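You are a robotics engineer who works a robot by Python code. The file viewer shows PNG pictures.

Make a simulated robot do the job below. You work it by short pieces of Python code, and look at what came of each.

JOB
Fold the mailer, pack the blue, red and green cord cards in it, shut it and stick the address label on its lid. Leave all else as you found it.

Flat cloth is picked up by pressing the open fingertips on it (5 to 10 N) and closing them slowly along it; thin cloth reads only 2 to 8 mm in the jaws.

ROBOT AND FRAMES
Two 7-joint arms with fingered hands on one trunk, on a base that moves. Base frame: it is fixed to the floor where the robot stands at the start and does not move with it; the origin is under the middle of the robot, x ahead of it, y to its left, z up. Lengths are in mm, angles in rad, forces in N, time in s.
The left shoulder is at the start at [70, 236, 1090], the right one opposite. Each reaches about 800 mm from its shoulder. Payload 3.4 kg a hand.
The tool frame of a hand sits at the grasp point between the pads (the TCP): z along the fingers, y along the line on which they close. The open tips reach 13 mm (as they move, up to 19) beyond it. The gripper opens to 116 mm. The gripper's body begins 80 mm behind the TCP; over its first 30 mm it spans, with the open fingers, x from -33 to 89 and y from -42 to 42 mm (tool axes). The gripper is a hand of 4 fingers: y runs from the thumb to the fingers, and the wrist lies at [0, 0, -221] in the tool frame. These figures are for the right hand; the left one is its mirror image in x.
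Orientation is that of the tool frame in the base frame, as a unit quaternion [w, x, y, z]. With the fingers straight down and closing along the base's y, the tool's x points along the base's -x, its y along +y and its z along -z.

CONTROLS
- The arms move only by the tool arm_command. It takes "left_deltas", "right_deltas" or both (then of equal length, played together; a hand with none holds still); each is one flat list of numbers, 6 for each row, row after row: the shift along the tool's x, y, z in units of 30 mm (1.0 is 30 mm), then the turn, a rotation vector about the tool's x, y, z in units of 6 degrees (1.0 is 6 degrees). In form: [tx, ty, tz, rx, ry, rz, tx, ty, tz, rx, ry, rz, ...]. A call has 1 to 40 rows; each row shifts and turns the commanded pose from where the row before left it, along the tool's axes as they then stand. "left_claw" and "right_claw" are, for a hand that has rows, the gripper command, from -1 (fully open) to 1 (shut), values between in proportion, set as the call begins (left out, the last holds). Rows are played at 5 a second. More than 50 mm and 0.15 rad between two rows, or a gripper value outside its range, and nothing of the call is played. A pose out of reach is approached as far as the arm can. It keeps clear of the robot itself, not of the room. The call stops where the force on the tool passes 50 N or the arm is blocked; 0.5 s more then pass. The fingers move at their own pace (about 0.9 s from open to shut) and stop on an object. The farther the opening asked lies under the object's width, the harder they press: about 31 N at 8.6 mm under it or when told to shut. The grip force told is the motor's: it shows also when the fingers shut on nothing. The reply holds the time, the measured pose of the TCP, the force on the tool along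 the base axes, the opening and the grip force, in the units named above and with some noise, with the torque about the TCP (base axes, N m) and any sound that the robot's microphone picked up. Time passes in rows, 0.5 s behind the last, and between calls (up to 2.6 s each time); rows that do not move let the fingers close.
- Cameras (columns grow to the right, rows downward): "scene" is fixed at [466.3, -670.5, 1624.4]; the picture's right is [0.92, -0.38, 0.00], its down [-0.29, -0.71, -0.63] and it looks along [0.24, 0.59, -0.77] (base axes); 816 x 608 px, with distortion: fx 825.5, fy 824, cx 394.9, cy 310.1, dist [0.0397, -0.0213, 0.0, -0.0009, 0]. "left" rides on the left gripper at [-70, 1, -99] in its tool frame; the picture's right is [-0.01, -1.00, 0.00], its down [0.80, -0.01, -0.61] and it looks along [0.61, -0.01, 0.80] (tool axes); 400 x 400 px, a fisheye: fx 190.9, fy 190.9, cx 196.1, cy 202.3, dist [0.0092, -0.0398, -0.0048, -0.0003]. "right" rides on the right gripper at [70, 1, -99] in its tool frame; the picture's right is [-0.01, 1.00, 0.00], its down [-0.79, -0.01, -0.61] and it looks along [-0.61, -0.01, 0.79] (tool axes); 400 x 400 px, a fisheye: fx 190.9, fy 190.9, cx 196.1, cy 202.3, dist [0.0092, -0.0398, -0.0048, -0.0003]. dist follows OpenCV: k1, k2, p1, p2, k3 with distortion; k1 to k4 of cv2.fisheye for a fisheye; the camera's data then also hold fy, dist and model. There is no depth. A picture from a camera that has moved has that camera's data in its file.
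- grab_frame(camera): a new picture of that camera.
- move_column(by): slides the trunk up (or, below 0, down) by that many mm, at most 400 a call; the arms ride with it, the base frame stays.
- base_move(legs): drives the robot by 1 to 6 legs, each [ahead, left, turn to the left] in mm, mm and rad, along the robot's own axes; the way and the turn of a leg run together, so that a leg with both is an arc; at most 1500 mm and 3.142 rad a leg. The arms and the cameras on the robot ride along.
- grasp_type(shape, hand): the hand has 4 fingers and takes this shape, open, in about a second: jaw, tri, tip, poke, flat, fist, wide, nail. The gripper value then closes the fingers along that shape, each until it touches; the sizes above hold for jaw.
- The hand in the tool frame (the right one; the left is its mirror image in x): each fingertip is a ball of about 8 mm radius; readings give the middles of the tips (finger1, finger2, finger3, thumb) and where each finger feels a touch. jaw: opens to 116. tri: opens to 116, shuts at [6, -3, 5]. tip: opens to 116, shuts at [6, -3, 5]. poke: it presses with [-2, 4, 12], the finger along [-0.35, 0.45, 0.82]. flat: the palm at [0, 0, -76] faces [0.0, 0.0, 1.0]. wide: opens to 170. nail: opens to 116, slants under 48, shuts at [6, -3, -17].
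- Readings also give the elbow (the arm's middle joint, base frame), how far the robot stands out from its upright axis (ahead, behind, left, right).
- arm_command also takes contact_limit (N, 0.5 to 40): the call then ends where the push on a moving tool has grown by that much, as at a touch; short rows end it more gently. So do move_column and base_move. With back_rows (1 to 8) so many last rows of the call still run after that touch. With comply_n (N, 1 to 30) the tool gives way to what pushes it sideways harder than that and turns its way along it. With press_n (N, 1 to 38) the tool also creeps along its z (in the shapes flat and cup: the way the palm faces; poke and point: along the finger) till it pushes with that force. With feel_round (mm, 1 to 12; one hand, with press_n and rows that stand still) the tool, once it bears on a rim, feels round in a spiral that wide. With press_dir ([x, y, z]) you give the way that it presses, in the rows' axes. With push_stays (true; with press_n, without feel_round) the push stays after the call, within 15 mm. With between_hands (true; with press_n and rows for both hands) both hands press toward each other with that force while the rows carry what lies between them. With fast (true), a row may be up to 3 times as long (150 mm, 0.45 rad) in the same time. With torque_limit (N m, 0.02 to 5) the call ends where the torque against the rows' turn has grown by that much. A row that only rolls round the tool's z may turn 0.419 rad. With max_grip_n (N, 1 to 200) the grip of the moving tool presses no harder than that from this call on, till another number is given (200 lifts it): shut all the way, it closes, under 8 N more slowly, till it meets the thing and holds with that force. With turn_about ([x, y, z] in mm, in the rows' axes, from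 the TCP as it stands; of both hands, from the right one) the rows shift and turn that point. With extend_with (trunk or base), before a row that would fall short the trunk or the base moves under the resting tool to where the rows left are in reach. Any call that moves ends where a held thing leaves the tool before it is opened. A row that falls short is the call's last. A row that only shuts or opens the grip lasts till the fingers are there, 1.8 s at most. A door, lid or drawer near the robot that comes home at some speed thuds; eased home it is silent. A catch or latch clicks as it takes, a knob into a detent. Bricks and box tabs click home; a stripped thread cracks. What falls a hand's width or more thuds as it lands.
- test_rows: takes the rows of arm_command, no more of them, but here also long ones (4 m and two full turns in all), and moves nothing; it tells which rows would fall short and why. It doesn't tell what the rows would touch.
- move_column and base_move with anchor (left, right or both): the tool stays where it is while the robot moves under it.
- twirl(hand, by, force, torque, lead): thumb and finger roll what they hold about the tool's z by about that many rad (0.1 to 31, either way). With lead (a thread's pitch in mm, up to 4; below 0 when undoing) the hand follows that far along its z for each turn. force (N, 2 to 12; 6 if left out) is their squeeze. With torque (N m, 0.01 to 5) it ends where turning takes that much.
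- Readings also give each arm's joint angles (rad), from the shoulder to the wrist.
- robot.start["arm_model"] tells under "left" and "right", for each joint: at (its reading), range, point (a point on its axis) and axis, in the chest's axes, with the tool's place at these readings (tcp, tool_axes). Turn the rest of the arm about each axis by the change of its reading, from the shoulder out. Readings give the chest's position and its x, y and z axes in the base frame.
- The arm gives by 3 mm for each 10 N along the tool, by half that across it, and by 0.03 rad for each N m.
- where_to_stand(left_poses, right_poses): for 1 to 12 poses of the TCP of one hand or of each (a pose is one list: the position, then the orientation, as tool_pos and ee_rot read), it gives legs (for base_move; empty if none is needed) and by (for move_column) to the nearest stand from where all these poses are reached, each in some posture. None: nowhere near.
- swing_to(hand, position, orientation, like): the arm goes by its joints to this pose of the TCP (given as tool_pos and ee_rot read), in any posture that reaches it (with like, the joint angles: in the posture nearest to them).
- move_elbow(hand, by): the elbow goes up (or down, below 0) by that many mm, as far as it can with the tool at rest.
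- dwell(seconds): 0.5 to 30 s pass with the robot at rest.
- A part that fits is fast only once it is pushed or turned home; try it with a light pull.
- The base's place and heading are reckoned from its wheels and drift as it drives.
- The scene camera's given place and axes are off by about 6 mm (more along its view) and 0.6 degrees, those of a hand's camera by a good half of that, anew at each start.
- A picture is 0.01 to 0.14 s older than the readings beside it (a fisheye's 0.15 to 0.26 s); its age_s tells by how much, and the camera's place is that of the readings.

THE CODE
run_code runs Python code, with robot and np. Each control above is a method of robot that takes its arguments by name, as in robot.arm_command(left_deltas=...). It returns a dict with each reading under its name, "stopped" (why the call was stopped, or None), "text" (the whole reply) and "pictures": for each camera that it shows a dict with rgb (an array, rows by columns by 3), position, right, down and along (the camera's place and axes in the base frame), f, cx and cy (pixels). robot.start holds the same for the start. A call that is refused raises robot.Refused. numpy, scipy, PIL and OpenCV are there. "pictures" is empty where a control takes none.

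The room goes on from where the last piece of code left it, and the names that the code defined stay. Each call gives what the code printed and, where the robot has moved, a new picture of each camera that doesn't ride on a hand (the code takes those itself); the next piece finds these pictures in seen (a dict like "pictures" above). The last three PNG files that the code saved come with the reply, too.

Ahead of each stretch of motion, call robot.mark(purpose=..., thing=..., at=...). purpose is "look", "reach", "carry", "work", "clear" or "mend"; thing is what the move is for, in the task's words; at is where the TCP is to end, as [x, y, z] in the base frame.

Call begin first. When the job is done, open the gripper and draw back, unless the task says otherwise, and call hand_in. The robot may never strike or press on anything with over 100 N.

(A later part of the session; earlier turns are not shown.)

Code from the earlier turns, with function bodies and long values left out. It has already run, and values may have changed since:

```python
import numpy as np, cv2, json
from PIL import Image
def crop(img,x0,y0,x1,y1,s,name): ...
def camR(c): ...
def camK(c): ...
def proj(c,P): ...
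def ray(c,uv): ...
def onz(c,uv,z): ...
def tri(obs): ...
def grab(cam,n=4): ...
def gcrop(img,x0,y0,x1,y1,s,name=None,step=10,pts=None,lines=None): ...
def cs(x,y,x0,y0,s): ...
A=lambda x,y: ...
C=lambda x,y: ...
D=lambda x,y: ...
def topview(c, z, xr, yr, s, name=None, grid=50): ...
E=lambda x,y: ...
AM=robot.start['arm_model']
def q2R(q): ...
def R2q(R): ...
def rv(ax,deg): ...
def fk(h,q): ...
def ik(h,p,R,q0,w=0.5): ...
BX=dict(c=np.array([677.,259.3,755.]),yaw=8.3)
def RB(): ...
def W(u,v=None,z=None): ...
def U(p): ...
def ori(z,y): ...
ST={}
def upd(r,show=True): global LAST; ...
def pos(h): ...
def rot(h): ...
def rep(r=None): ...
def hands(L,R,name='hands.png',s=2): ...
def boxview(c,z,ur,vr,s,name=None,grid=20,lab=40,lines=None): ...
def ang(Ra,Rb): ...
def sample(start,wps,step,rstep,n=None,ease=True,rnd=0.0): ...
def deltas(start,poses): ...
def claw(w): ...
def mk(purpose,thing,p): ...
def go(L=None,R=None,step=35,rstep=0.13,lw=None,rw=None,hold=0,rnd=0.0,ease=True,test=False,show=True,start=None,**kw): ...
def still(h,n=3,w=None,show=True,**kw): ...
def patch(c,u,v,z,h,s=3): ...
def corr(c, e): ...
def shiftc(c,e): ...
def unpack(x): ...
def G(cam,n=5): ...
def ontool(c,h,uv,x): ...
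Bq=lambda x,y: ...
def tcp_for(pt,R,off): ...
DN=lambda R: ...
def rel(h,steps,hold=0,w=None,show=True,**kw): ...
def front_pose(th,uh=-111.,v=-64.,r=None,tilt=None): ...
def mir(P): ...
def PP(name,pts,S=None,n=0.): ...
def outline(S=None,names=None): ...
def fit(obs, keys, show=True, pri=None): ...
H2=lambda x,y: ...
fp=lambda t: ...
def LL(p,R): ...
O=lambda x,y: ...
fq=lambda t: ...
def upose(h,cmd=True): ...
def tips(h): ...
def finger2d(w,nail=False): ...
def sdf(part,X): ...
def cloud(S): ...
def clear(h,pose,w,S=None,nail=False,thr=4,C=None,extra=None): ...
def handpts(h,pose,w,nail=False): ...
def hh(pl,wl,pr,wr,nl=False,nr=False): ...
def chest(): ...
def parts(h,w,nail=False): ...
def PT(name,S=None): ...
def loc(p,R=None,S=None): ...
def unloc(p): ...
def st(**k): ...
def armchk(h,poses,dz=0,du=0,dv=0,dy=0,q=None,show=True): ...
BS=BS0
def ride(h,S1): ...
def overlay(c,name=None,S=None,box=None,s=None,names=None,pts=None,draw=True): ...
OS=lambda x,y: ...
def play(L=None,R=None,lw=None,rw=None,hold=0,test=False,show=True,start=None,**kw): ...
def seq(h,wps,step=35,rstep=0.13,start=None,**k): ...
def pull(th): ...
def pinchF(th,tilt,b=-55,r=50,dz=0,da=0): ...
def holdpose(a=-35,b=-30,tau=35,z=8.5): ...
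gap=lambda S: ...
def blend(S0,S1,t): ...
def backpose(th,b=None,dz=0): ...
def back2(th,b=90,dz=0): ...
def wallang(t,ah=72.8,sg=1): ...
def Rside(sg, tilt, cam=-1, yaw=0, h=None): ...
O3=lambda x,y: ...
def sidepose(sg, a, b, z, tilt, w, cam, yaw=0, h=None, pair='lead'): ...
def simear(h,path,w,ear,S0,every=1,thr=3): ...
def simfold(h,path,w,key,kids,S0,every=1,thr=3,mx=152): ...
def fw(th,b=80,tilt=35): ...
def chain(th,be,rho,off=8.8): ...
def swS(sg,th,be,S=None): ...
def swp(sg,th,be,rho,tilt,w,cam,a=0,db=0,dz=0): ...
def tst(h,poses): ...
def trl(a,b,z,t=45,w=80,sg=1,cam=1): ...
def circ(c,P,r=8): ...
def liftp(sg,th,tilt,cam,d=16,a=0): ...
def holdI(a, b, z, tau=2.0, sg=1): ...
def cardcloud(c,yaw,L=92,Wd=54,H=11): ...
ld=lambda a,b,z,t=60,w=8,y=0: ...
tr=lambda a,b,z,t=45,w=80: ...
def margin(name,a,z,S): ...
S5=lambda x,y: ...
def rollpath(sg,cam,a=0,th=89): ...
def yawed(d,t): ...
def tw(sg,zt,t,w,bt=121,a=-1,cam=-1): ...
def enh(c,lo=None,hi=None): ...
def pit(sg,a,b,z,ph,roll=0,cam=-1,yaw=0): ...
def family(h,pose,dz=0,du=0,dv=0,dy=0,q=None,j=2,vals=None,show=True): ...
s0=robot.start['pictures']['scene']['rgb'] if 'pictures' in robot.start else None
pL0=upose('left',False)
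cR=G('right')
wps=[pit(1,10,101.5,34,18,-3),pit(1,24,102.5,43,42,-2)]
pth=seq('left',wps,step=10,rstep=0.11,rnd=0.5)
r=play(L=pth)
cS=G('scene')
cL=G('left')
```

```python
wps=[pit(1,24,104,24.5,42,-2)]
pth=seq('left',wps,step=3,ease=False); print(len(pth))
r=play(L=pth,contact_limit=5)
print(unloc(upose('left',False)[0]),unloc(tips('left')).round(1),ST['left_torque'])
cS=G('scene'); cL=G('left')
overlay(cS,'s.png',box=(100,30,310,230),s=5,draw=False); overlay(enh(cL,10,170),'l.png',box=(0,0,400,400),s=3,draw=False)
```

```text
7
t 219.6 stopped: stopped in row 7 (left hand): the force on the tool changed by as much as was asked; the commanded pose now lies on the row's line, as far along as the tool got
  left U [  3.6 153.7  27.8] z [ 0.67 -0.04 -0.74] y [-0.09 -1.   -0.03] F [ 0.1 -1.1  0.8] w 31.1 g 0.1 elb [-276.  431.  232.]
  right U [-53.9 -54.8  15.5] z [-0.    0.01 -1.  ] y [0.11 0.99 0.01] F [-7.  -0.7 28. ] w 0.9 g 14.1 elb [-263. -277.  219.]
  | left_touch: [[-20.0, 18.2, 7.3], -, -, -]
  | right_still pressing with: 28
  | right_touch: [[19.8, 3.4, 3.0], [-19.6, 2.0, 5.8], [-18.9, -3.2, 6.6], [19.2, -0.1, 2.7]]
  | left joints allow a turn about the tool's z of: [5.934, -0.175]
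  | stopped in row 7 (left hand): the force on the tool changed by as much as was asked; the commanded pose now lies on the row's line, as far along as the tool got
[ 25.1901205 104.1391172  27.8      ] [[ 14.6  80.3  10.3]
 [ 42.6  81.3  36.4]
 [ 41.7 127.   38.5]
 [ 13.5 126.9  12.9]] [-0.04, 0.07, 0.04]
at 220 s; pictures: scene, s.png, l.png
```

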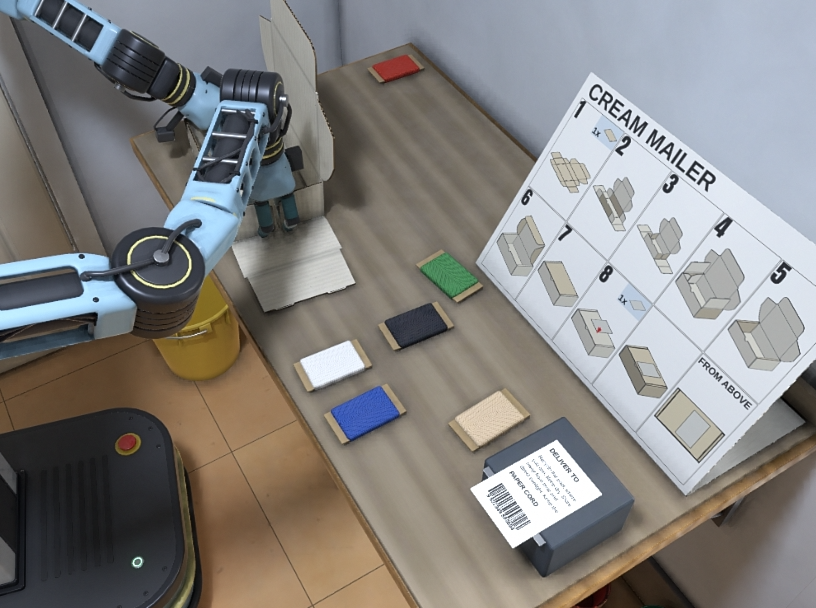

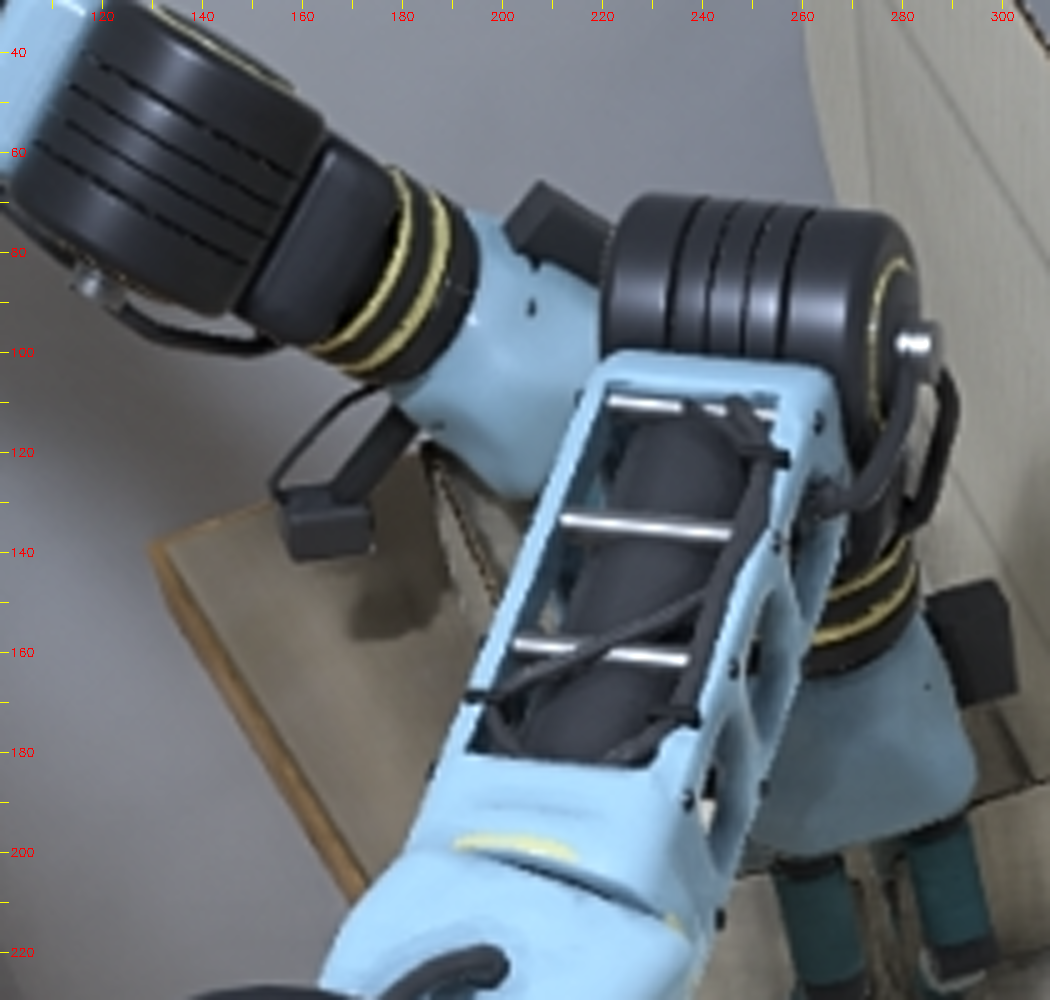

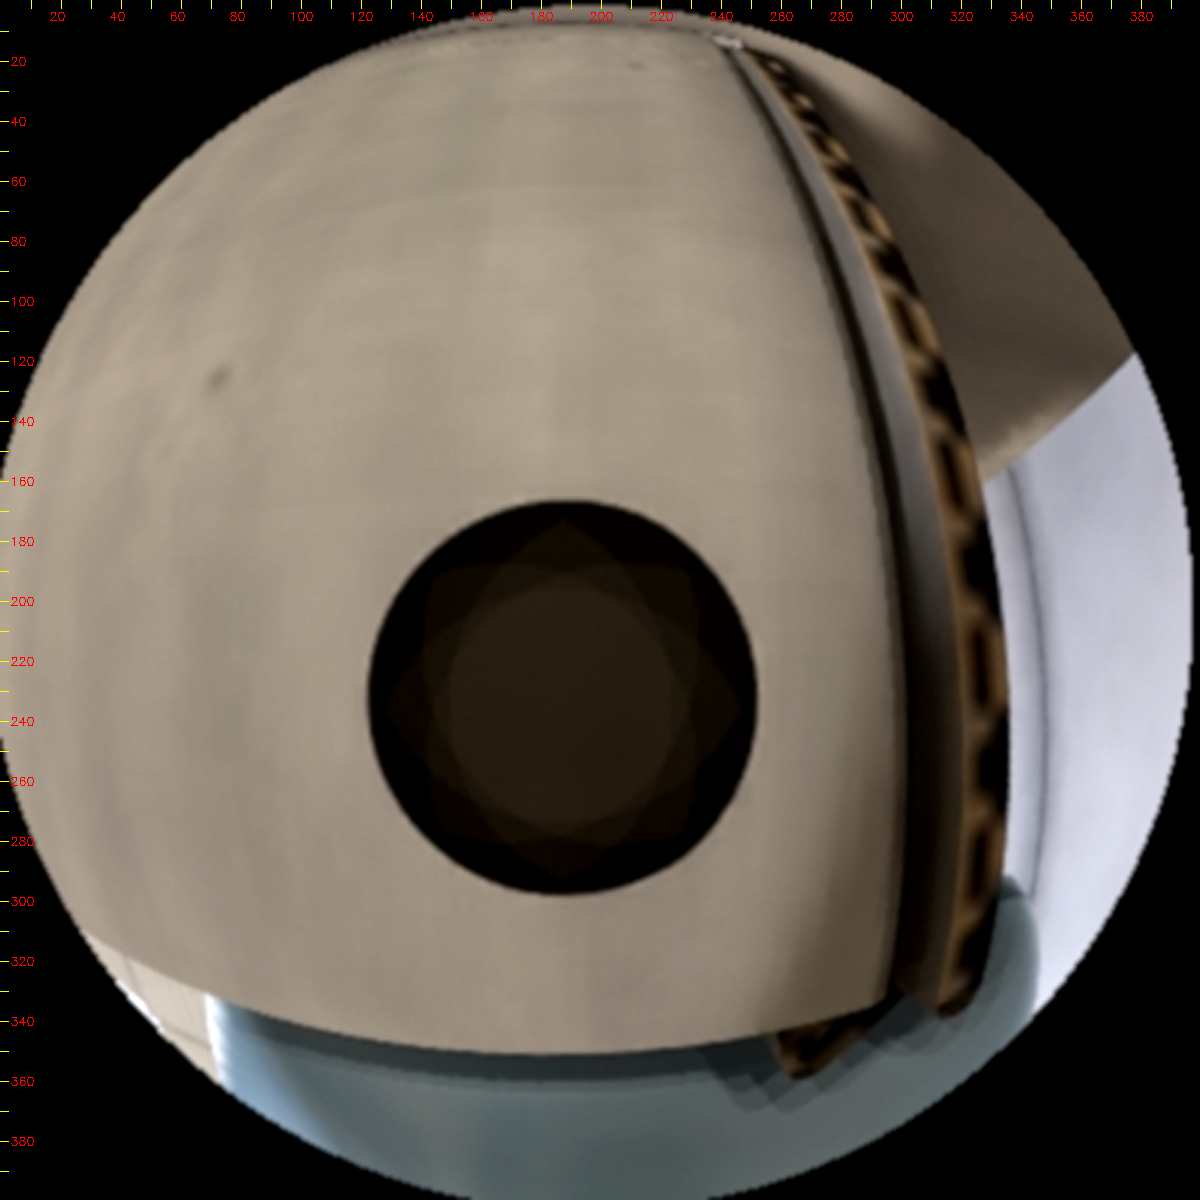

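```python
wps=[pit(1,23,107,32.5,46,-2)]
pth=seq('left',wps,step=2,rstep=0.03,ease=False); print(len(pth),tst('left',pth+[pit(1,23,107,22,46,-2)]))
mk('work','left inner wall pressed out against the ears',wps[-1][0])
r=play(L=pth,lw=0,hold=5,max_grip_n=24)
print(unloc(upose('left',False)[0]),unloc(tips('left')).round(1),ST['left_fingertips'],ST['left_torque'])
cS=G('scene'); cL=G('left'); cR=G('right',10)
overlay(enh(cL,10,170),'l.png',box=(0,0,400,400),s=2.5,draw=False)
b1=overlay(enh(cR,10,170),None,box=(330,110,400,290),s=7,draw=False); b2=overlay(enh(cR,10,170),None,box=(330,110,400,290),s=7,names=['base','iL'],S=st(oL=90,sL=90,iL=90))
Image.fromarray(np.hstack([b1,b2])).save('r.png')
```

```text
3 every row is in reach
t 221.4 stopped: None
  left U [  1.9 158.7  32.8] z [ 0.71 -0.04 -0.7 ] y [-0.09 -1.   -0.03] F [3.3 1.8 0.9] w 11.5 g 23.9 elb [-285.  440.  241.]
  right U [-53.6 -54.6  15.4] z [-0.  0. -1.] y [0.11 0.99 0.  ] F [-8.5 -0.3 28.3] w 0.9 g 14.3 elb [-263. -277.  219.]
  | left_mean force: [2.68, -1.42, 1.53]
  | left_touch: [[-19.5, 7.3, 2.6], [19.1, 6.9, 3.4], [19.0, -2.4, 1.7], [-18.1, -2.6, 1.6]]
  | right_mean force: [-7.98, -1.11, 28.33]
  | right_still pressing with: 28
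  | right_touch: [[19.2, 3.5, 3.1], [-18.7, 2.0, 5.1], [-18.8, -2.1, 5.7], [19.0, 0.2, 2.4]]
  | left joints allow a turn about the tool's z of: [5.934, -0.524]
[ 22.97813047 108.88117373  32.8       ] [[ 11.9  98.1  18.3]
 [ 39.1  97.   44.3]
 [ 37.3 116.6  45.1]
 [ 11.5 117.3  19.3]] [[-18.1, 10.9, 1.8], [19.5, 12.0, 3.0], [18.8, -7.7, 2.0], [-17.7, -8.3, 1.6]] [0.29, 0.45, 0.31]
at 221 s; pictures: scene, l.png, r.png
```

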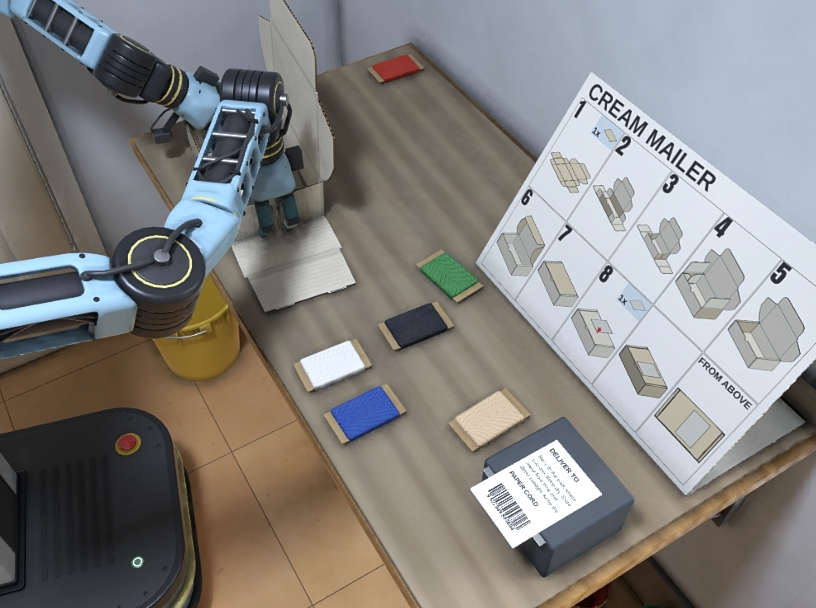

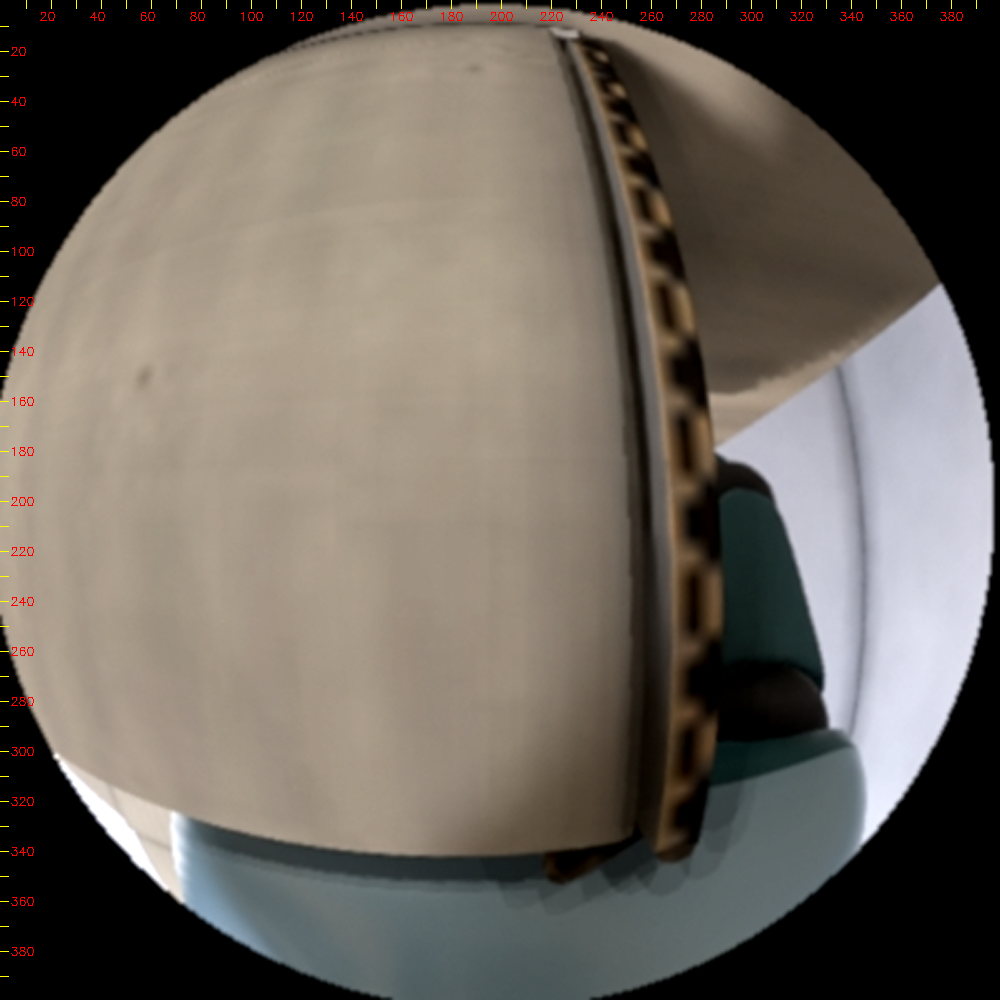

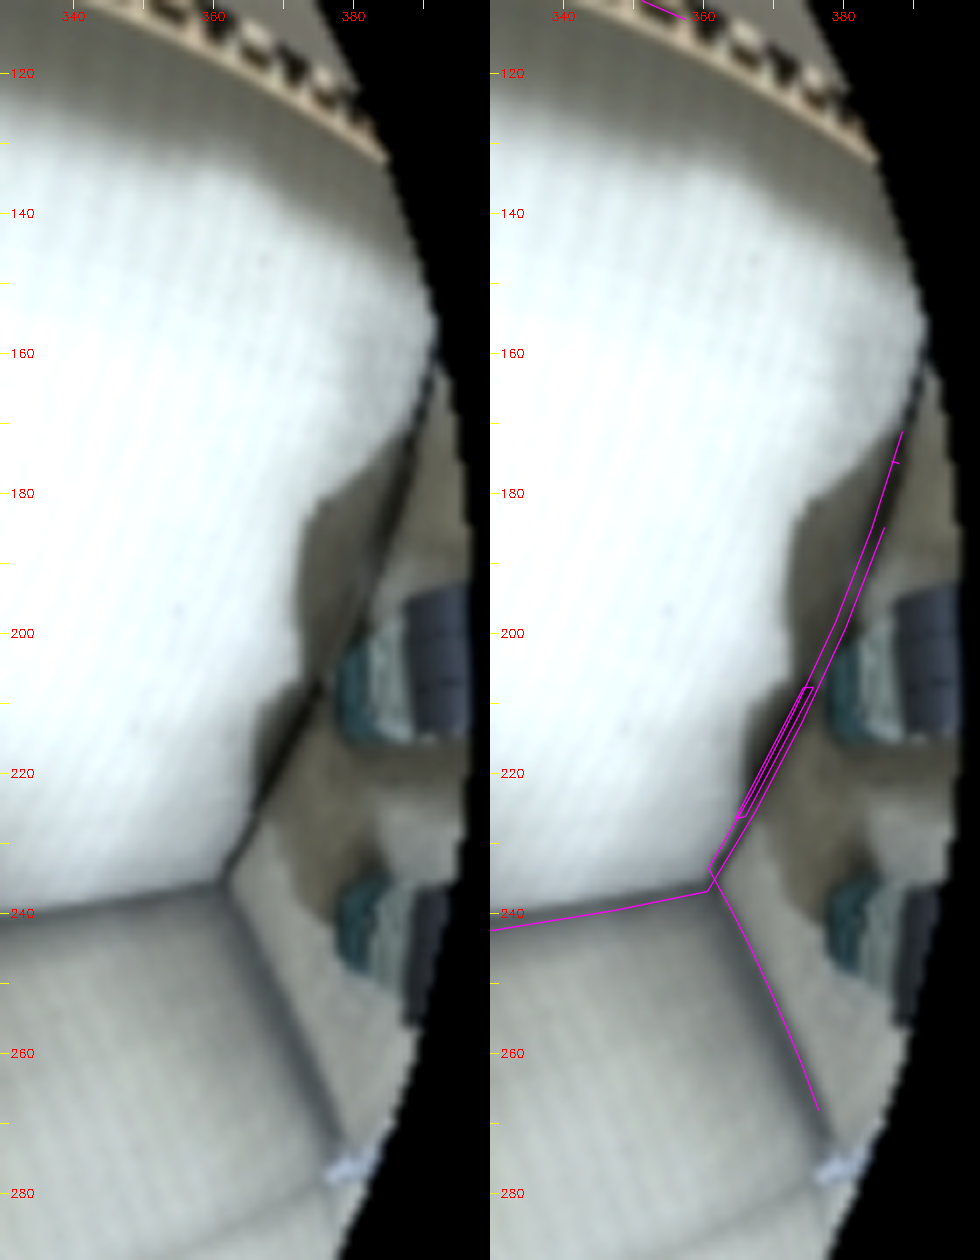

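```python
mk('work','left inner wall pressed down into its slots',loc((23,107.5,28))[0])
d=loc((0,-0.25,-2))[0]-loc((0,0,0))[0]
r=rel('left',[d]*5,hold=1,contact_limit=36)
print(unloc(upose('left',False)[0]),unloc(tips('left')).round(1),ST['left_fingertips'],ST['left_torque'])
cS=G('scene'); cL=G('left'); cR=G('right',10)
overlay(enh(cL,10,170),'l.png',box=(0,0,400,400),s=2.5,draw=False)
b1=overlay(enh(cR,10,170),None,box=(330,110,400,290),s=7,draw=False); b2=overlay(enh(cR,10,170),None,box=(330,110,400,290),s=7,names=['base','iL'],S=st(oL=90,sL=90,iL=90))
Image.fromarray(np.hstack([b1,b2])).save('r.png')
```

```text
t 222.9 stopped: None
  left U [  1.3 158.4  32.3] z [ 0.71 -0.04 -0.7 ] y [-0.09 -1.   -0.03] F [ 3.6  7.2 27. ] w 11.6 g 24.2 elb [-282.  435.  235.]
  right U [-53.7 -54.8  15.4] z [ 0.    0.01 -1.  ] y [0.11 0.99 0.01] F [-2.2 -0.5 27.4] w 0.9 g 13.6 elb [-263. -277.  219.]
  | left_touch: [[-18.1, 5.7, 3.3], [19.3, 6.0, 3.2], [19.2, -2.7, 2.6], [-17.9, -3.2, 1.9]]
  | right_still pressing with: 28
  | right_touch: [[18.7, 3.4, 2.5], [-19.0, 2.2, 6.4], [-18.5, -3.1, 5.7], [19.6, -0.1, 3.3]]
  | left joints allow a turn about the tool's z of: [6.109, -0.524]
[ 22.37077852 108.49242753  32.3       ] [[ 10.5  97.   17.3]
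 [ 37.7  97.6  44.2]
 [ 36.8 116.3  44.5]
 [ 10.8 116.9  18.8]] [[-19.0, 11.6, 1.7], [19.3, 11.0, 2.1], [18.8, -7.7, 2.0], [-17.7, -8.3, 1.6]] [0.13, 0.99, 0.25]
at 223 s; pictures: scene, l.png, r.png
```

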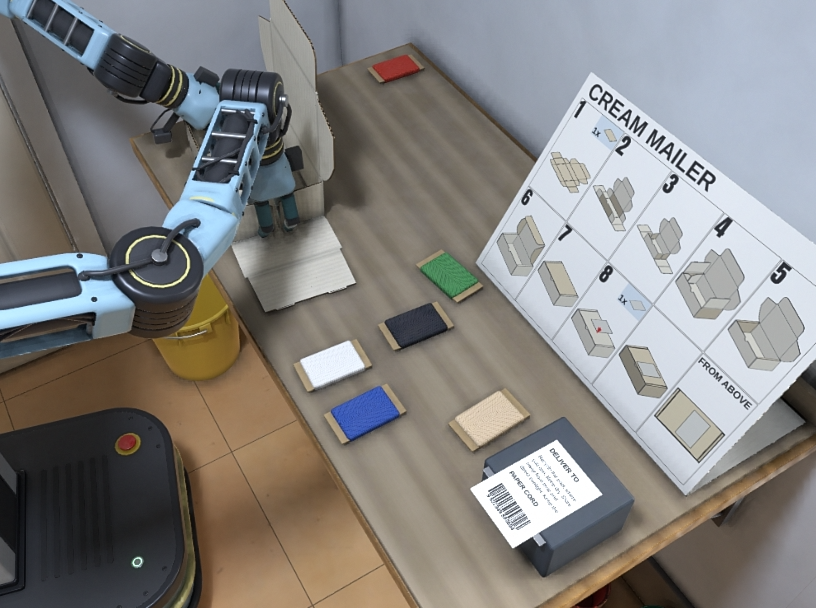

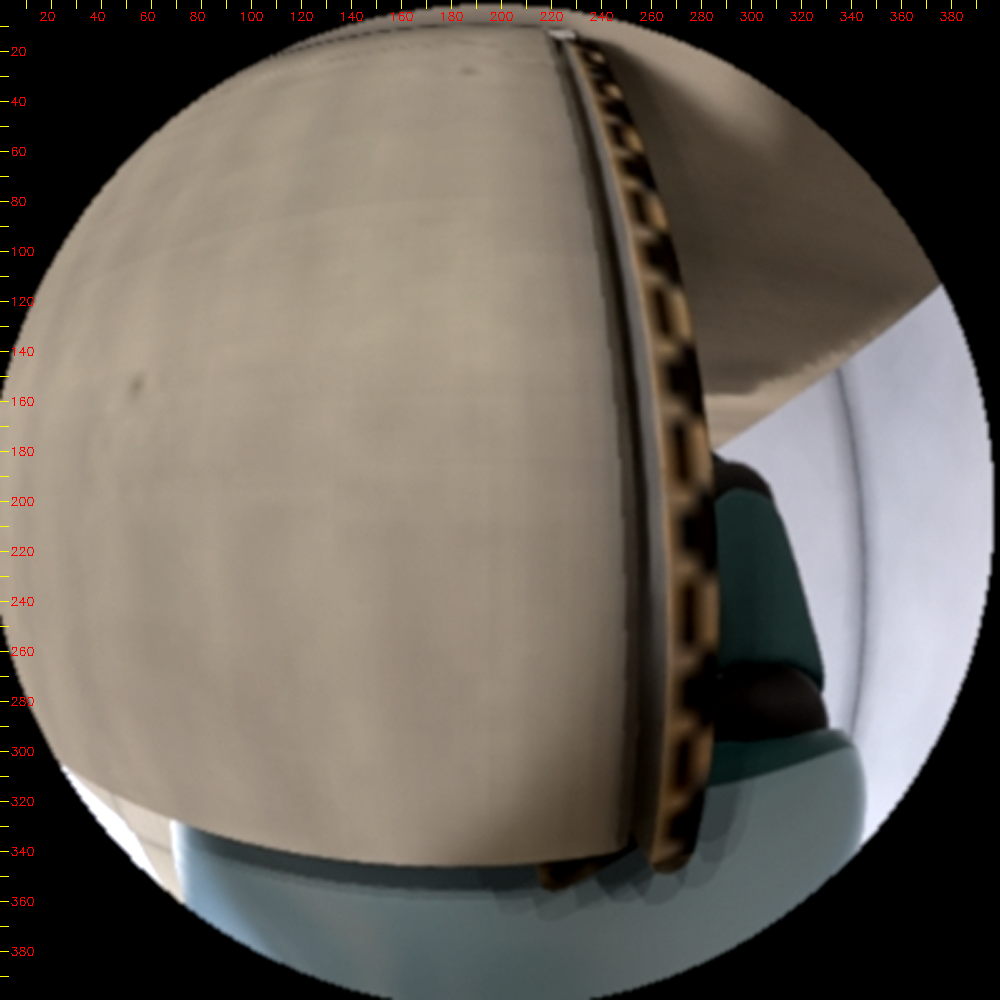

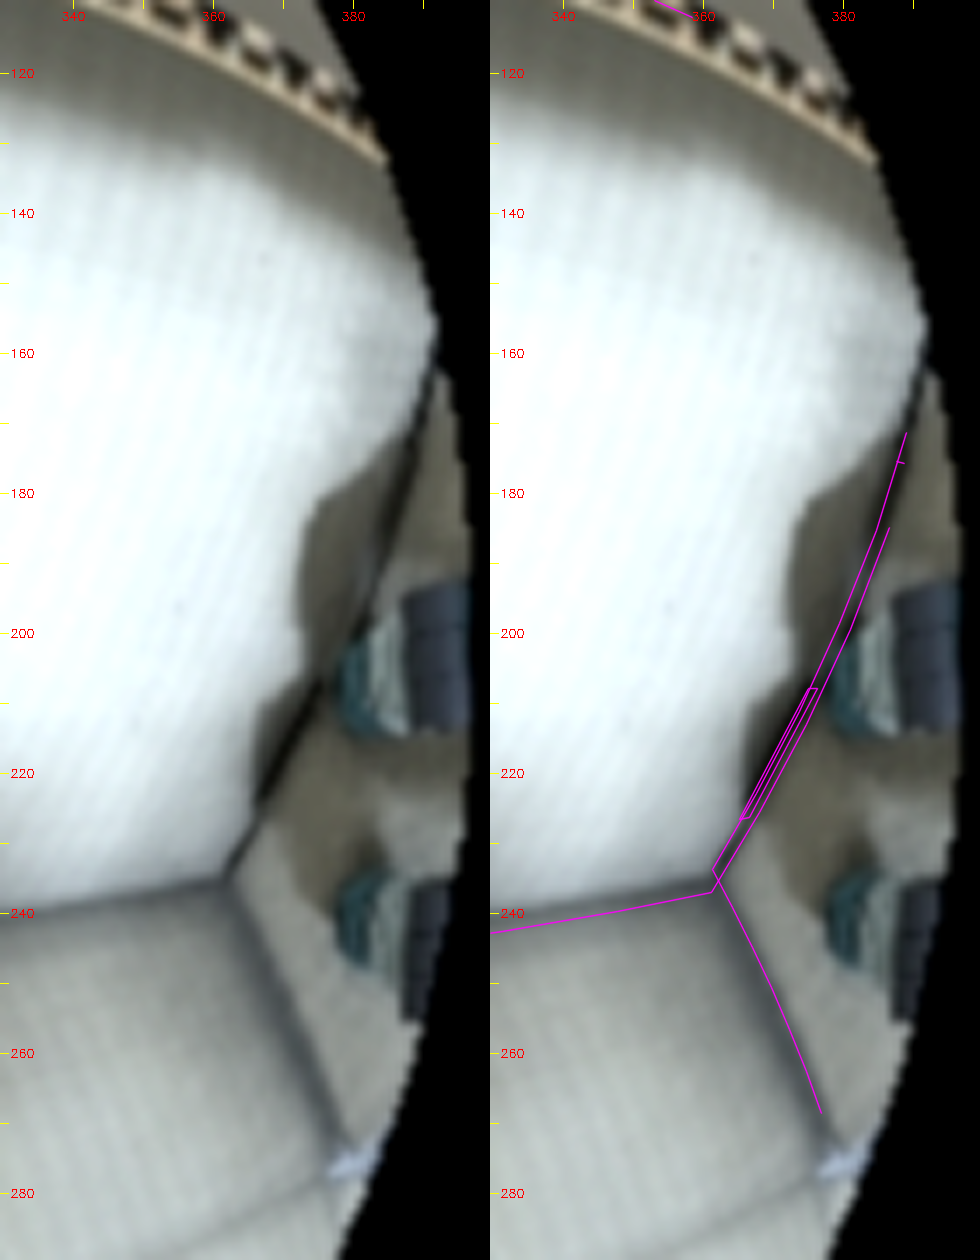

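```python
cL=G('left',12)
overlay(enh(cL,5,110),'l.png',box=(190,300,310,385),s=11,draw=False)
def hit(c,uv,axis,val):
    o=unloc(U(c['position'])); d=(ray(c,uv)@RB())@rv((0,0,1),BS['yaw']); return o+d*(val-o[axis])/d[axis]
print(unloc(U(cL['position'])))
for nm,uv,a in(('outer top mid',(265,347),-73.5),('outer inner face',(260,330),-73.5),('outer outer face',(279,320),-73.5),('F top',(200,346),-73.5),('F end',(248,330),-73.5),('hinge top',(222,355),-69.5),('hinge in',(214,349),-69.5),('spine',(240,343),-69.5),('bottom',(224,13),-73.5)):
    print(nm,hit(cL,uv,0,a).round(1),hit(cL,uv,0,a-4).round(1))
```

```text
[-94.87955857  99.03677378  51.81798246]
outer top mid [-73.5 108.7  69.6] [-77.5 106.9  66.3]
outer inner face [-73.5 107.6  66.1] [-77.5 106.   63.4]
outer outer face [-73.5 110.3  65.1] [-77.5 108.2  62.6]
F top [-73.5  99.7  67.7] [-77.5  99.6  64.7]
F end [-73.5 105.9  65.7] [-77.5 104.6  63.1]
hinge top [-69.5 103.3  73.1] [-73.5 102.6  69.7]
hinge in [-69.5 102.   71.5] [-73.5 101.6  68.4]
spine [-69.5 106.1  70.8] [-73.5 105.   67.8]
bottom [-73.5 108.1   1.4] [-77.5 106.4  10.8]
at 223 s; pictures: l.png
```

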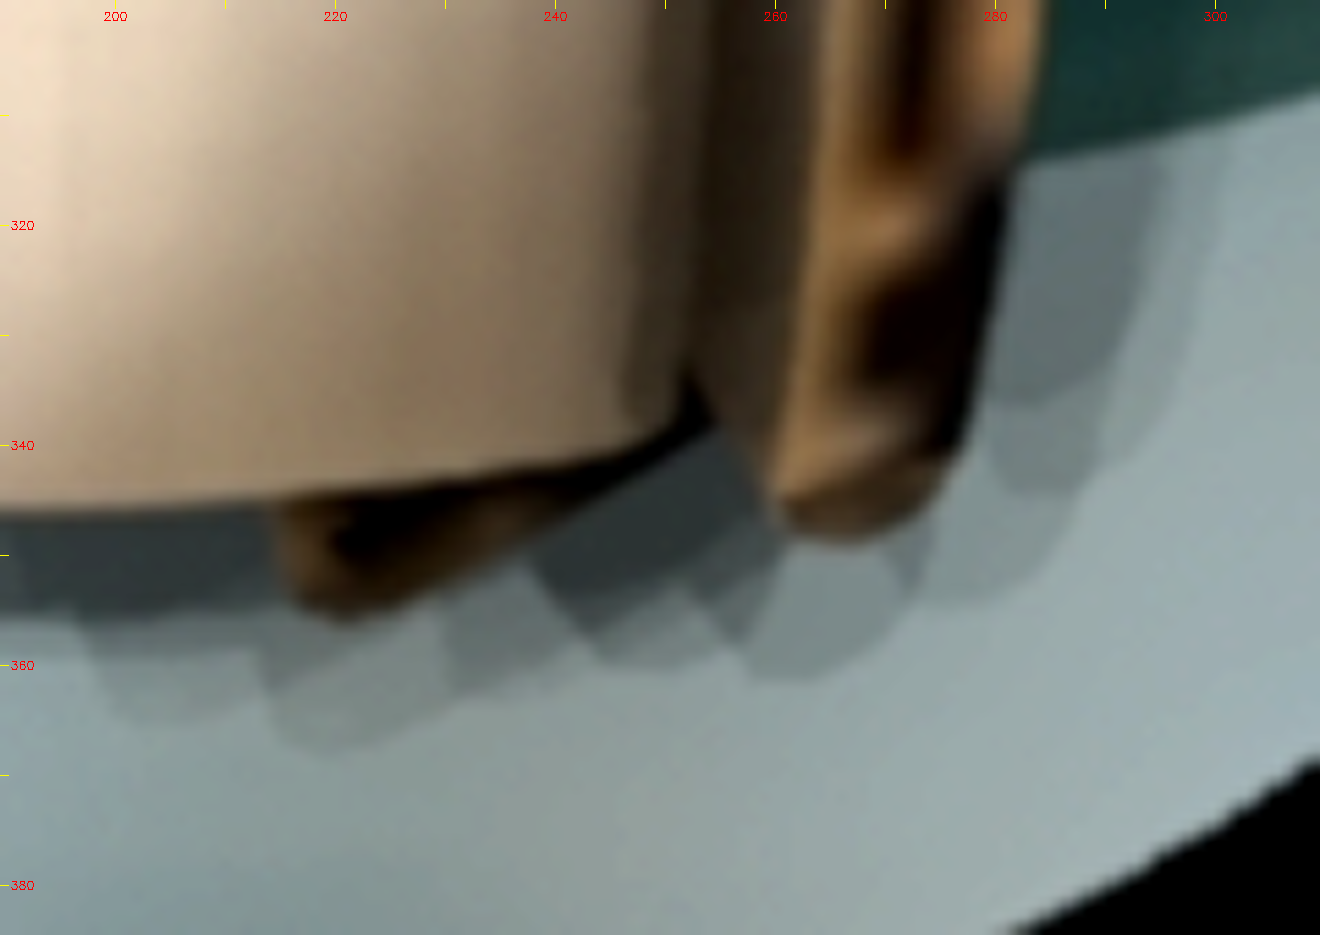

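```python
def nudge(h,d=(0,0,0),ax=(0,1,0),deg=0,n=3,hold=1,w=None,**kw):
    # relative move in blank-local axes, about the TCP
    p,R=upose(h,False); Q=rv((0,0,1),BS['yaw']); out=[]
    for i in range(1,n+1): out.append((p+Q@np.array(d,float)*i/n,rv(Q@np.array(ax,float),deg*i/n)@R))
    k={'L' if h=='left' else 'R':out}
    if w is not None: k['lw' if h=='left' else 'rw']=w
    return play(**k,hold=hold,start={h:(p,R)},**kw)
def endon(name='l.png'):
    global cL,cR
    cL=G('left',10); cR=G('right',10)
    a=overlay(enh(cL,5,110),None,box=(170,290,310,385),s=6,draw=False); b=overlay(enh(cR,10,170),None,box=(340,150,400,245),s=6,draw=False)
    Image.fromarray(np.hstack([a,b])).save(name)
    print(unloc(upose('left',False)[0]).round(1),ST['left_fingertips'],ST['left_torque'])
r=nudge('left',(0,0,-2.5),(0,1,0),-2.4,n=4,hold=2,max_grip_n=12)
endon()
```

```text
t 224.4 stopped: None
  left U [  1.8 157.8  31.5] z [ 0.71 -0.05 -0.7 ] y [-0.09 -1.   -0.03] F [ 8.3  5.6 36.7] w 12.1 g 11.7 elb [-284.  434.  241.]
  right U [-53.9 -55.   15.3] z [ 0.    0.01 -1.  ] y [0.11 0.99 0.01] F [-0.2  0.6 28.7] w 0.9 g 14.2 elb [-260. -275.  217.]
  | left_mean force: [6.7, 7.39, 35.88]
  | left_touch: [[-19.0, 6.1, 2.0], [19.4, 5.5, 2.7], [19.9, -3.0, 3.0], [-18.4, -3.7, 2.4]]
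  | right_mean force: [-0.62, -0.54, 28.14]
  | right_still pressing with: 28
  | right_touch: [[18.2, 3.2, 2.3], [-18.9, 2.2, 6.7], [-18.2, -3.0, 5.3], [19.1, -0.3, 3.4]]
  | left joints allow a turn about the tool's z of: [6.109, 0.0]
[ 23.  108.   31.5] [[-19.6, 11.1, 1.7], [19.3, 11.0, 2.1], [19.5, -8.4, 2.5], [-18.8, -9.2, 2.7]] [0.06, 2.22, 0.22]
at 224 s; pictures: scene, l.png
```

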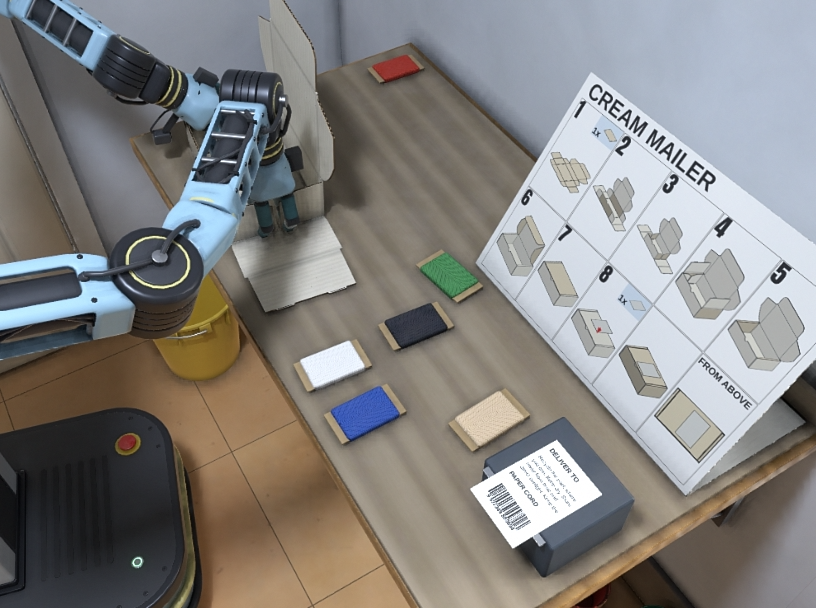

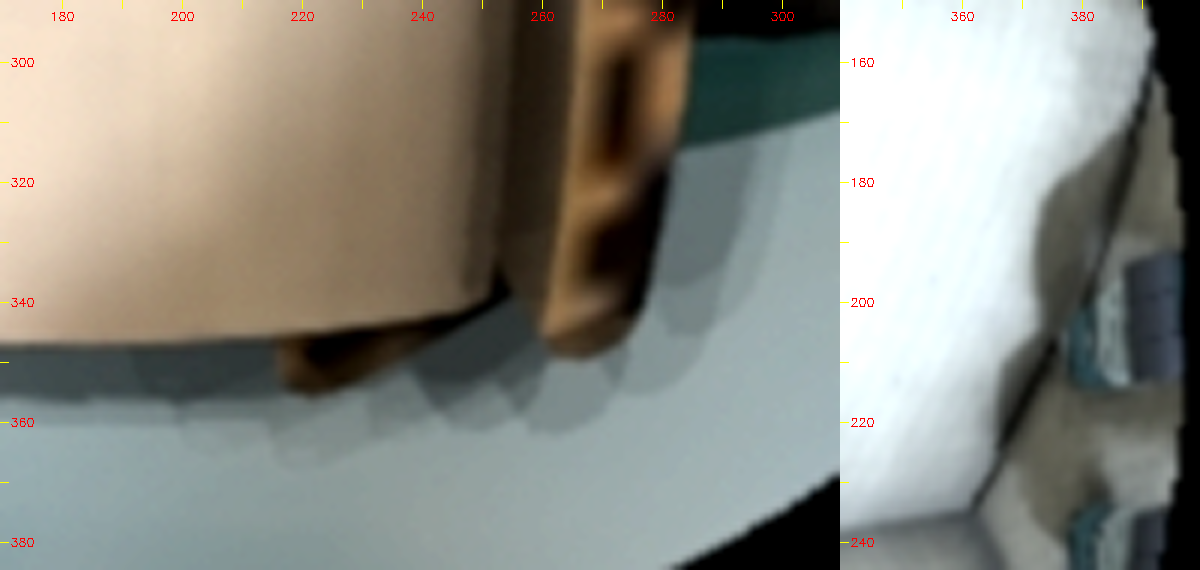

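```python
mk('mend','left inner wall: foot back inside its slots',loc((23,108,33.5))[0])
r=nudge('left',(-0.8,0.8,13),(0,1,0),3.0,n=3,hold=1,w=16)
endon()
print(unloc(tips('left')).round(1),ST['left_joint angles'],np.degrees(np.arccos(-upose('left')[1][2,2])))
```

```text
t 225.8 stopped: None
  left U [  0.7 157.4  33.6] z [ 0.71 -0.05 -0.7 ] y [-0.1  -1.   -0.02] F [ 0.6 -0.5  1. ] w 16.1 g 0.1 elb [-284.  438.  243.]
  right U [-53.6 -54.8  15.3] z [ 0.  0. -1.] y [0.11 0.99 0.  ] F [-5.2 -1.4 27.3] w 0.9 g 13.2 elb [-264. -277.  217.]
  | left_touch: [[-18.9, 8.0, 3.4], [18.1, 5.6, 3.2], [18.1, -4.5, 4.0], [-18.3, -3.5, 3.1]]
  | right_still pressing with: 28
  | right_touch: [[18.7, 3.1, 3.2], [-18.8, 1.9, 5.8], [-18.9, -3.5, 5.8], [19.6, 1.4, 2.2]]
  | left joints allow a turn about the tool's z of: [5.934, -0.698]
[ 21.9 107.4  33.6] [[-18.3, 14.6, 2.9], [19.3, 13.6, 2.6], [19.2, -10.4, 3.4], [-18.1, -11.1, 2.9]] [0.01, 0.31, 0.0]
[[ 11.3  92.9  18.2]
 [ 37.6  93.9  45.2]
 [ 37.6 117.9  45.1]
 [ 10.9 118.6  19. ]] [0.677, 1.375, -1.045, 2.354, -2.71, 1.171, 2.899] 45.217946549255174
at 226 s; pictures: scene, l.png
```

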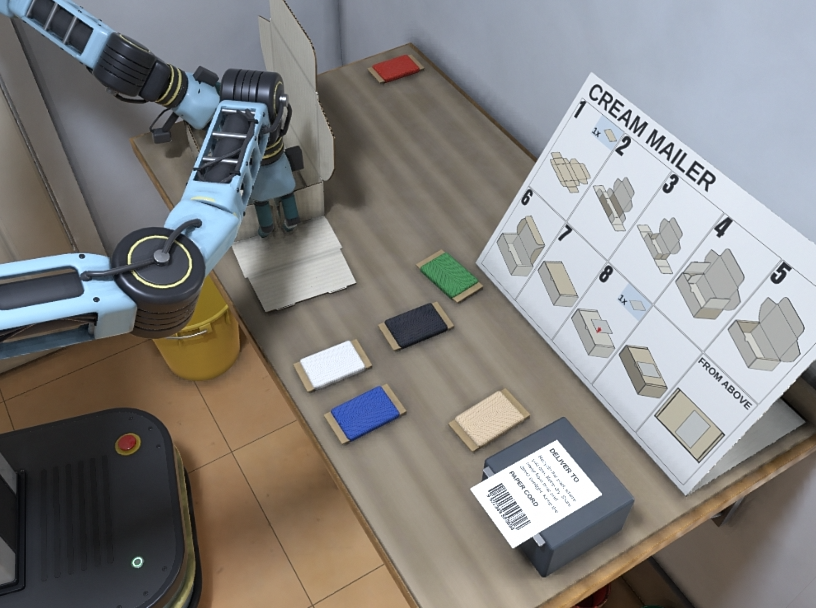

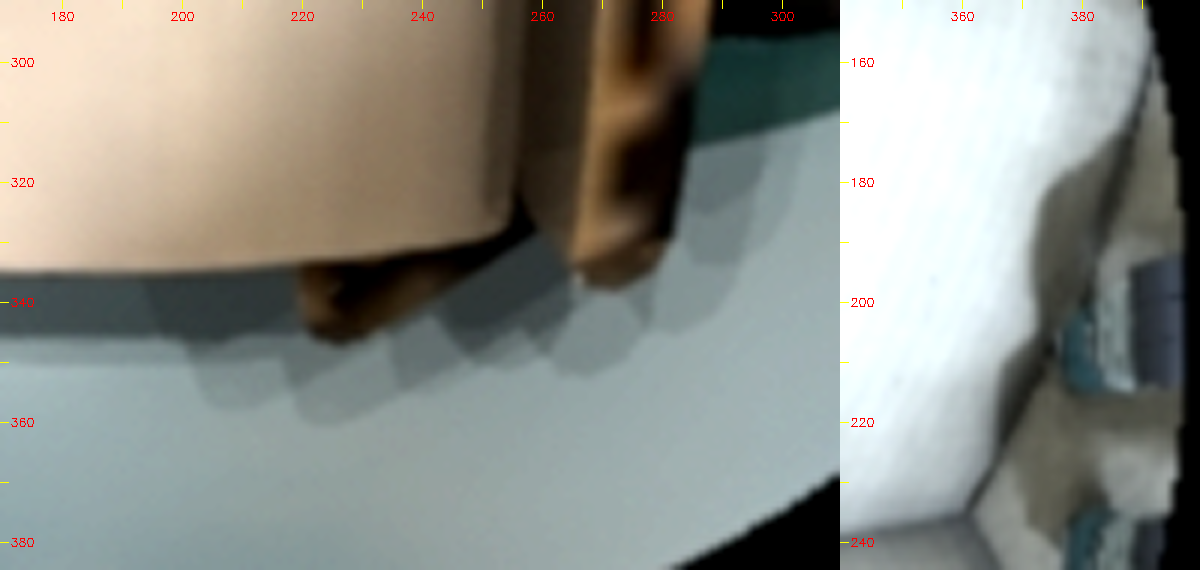

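```python
mk('work','left inner wall pressed down into its slots',loc((22,107.5,29))[0])
r=nudge('left',(0,0,-8),(0,1,0),-1.2,n=4,hold=1)
endon()
```

```text
t 227.5 stopped: None
  left U [ -1.  156.9  30.8] z [ 0.7  -0.05 -0.71] y [-0.09 -1.   -0.03] F [ 4.2  0.9 19.5] w 15.4 g 0.1 elb [-284.  437.  238.]
  right U [-53.6 -54.8  15.3] z [ 0.    0.01 -1.  ] y [0.11 0.99 0.01] F [-2.4 -1.  28. ] w 0.9 g 14.1 elb [-264. -277.  217.]
  | left_touch: [[-18.8, 6.4, 1.9], -, [18.5, -4.1, 2.9], [-18.4, -4.0, 2.8]]
  | right_still pressing with: 28
  | right_touch: [[18.7, 3.7, 2.5], [-19.0, 2.2, 5.7], [-17.4, -2.8, 5.9], [19.1, -0.3, 2.9]]
  | left joints allow a turn about the tool's z of: [6.109, 0.0]
[ 20.2 106.7  30.8] [[-18.7, 13.3, 1.7], [19.3, 13.4, 2.2], [19.2, -10.4, 3.4], [-18.6, -11.2, 2.8]] [-0.04, 1.41, 0.01]
at 227 s; pictures: scene, l.png
```

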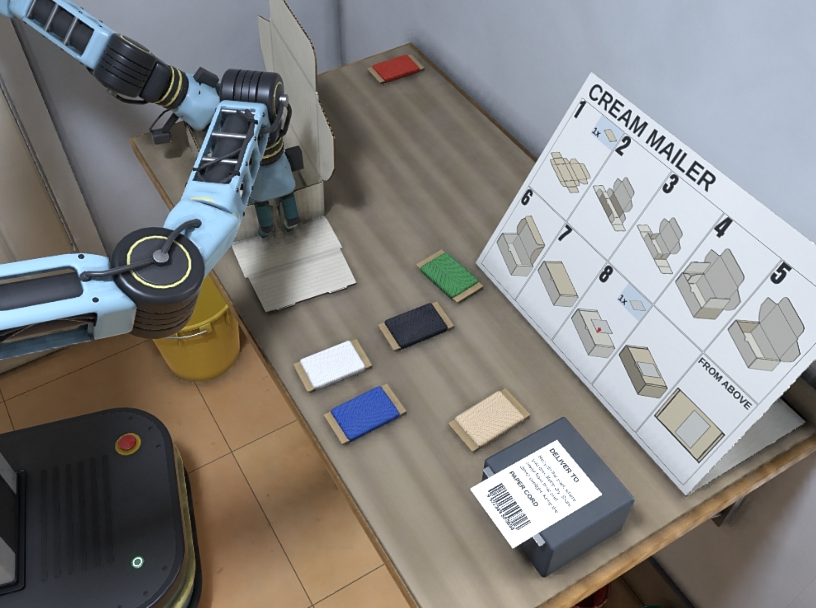

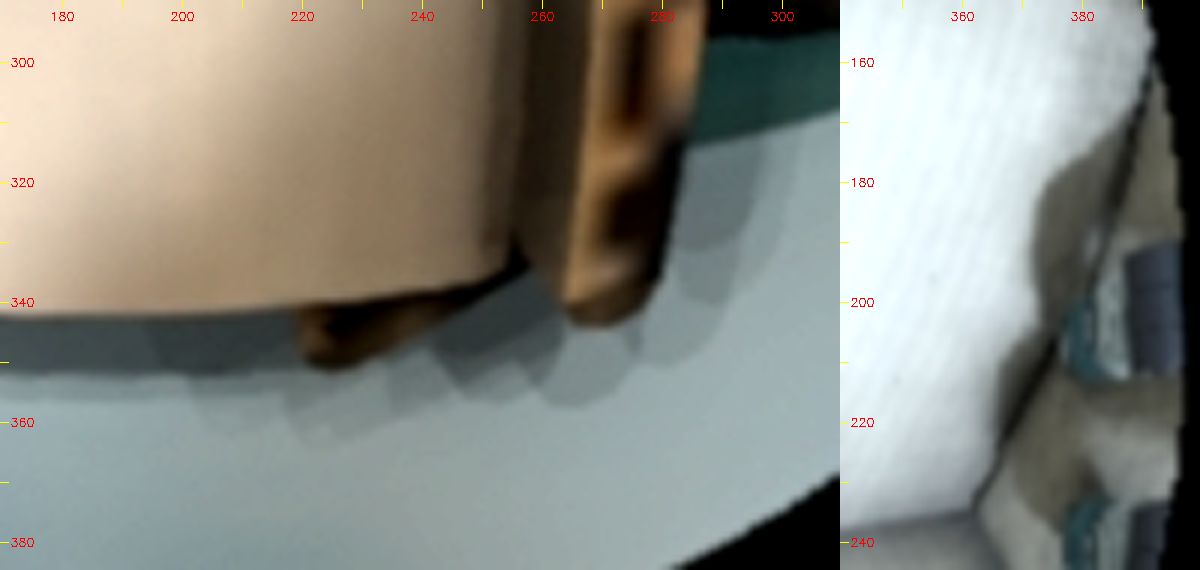

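```python
mk('mend','left inner wall: foot back inside its slots',loc((22,106,33.5))[0])
r=nudge('left',(1.0,-1.5,8.5),(0,1,0),1.2,n=2,hold=1,w=23)
endon('l0.png')
mk('work','left inner wall pressed down into its slots',loc((22,106,31))[0])
r=nudge('left',(0,0,-5.5),(0,1,0),-0.3,n=2,hold=1)
endon('l1.png')
```

```text
t 228.3 stopped: None
  left U [ -0.5 154.4  32.5] z [ 0.7  -0.05 -0.71] y [-0.1  -1.   -0.02] F [-0.9  1.   2.2] w 23.5 g 0.0 elb [-283.  437.  238.]
  right U [-53.  -55.2  15.5] z [ 0.  0. -1.] y [0.11 0.99 0.  ] F [-4.2 -0.6 28.1] w 0.9 g 14.2 elb [-264. -274.  219.]
  | left_touch: [[-18.3, 11.2, 3.1], -, [19.5, -7.0, 2.9], -]
  | right_still pressing with: 28
  | right_touch: [[19.5, 3.1, 3.1], [-18.6, 2.2, 6.2], [-17.6, -3.2, 5.5], [19.2, 0.3, 3.1]]
  | left joints allow a turn about the tool's z of: [5.934, -0.175]
[ 21.1 104.3  32.5] [[-19.0, 18.4, 2.0], [18.5, 14.7, 2.5], [18.9, -14.0, 2.3], [-18.4, -13.8, 2.0]] [-0.01, 0.16, -0.06]
t 229.4 stopped: None
  left U [ -0.2 154.2  29.9] z [ 0.71 -0.05 -0.71] y [-0.09 -1.   -0.03] F [ 0.4 -1.4 10.1] w 23.2 g 0.0 elb [-283.  438.  237.]
  right U [-53.  -55.3  15.5] z [ 0.    0.01 -1.  ] y [0.11 0.99 0.01] F [-2.9  0.6 27.8] w 0.9 g 13.8 elb [-261. -276.  214.]
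  | left_touch: [[-19.3, 9.7, 2.9], -, [19.0, -5.8, 2.6], -]
  | right_still pressing with: 28
  | right_touch: [[19.5, 2.3, 2.9], [-19.1, 1.9, 6.0], [-18.1, -3.6, 6.5], [19.1, 0.0, 3.5]]
  | left joints allow a turn about the tool's z of: [5.934, -0.524]
[ 21.4 104.1  29.9] [[-19.0, 16.5, 1.4], [18.5, 14.7, 2.5], [18.9, -14.0, 2.3], [-19.0, -14.4, 2.5]] [0.05, 0.68, 0.1]
at 229 s; pictures: scene, l0.png, l1.png
```

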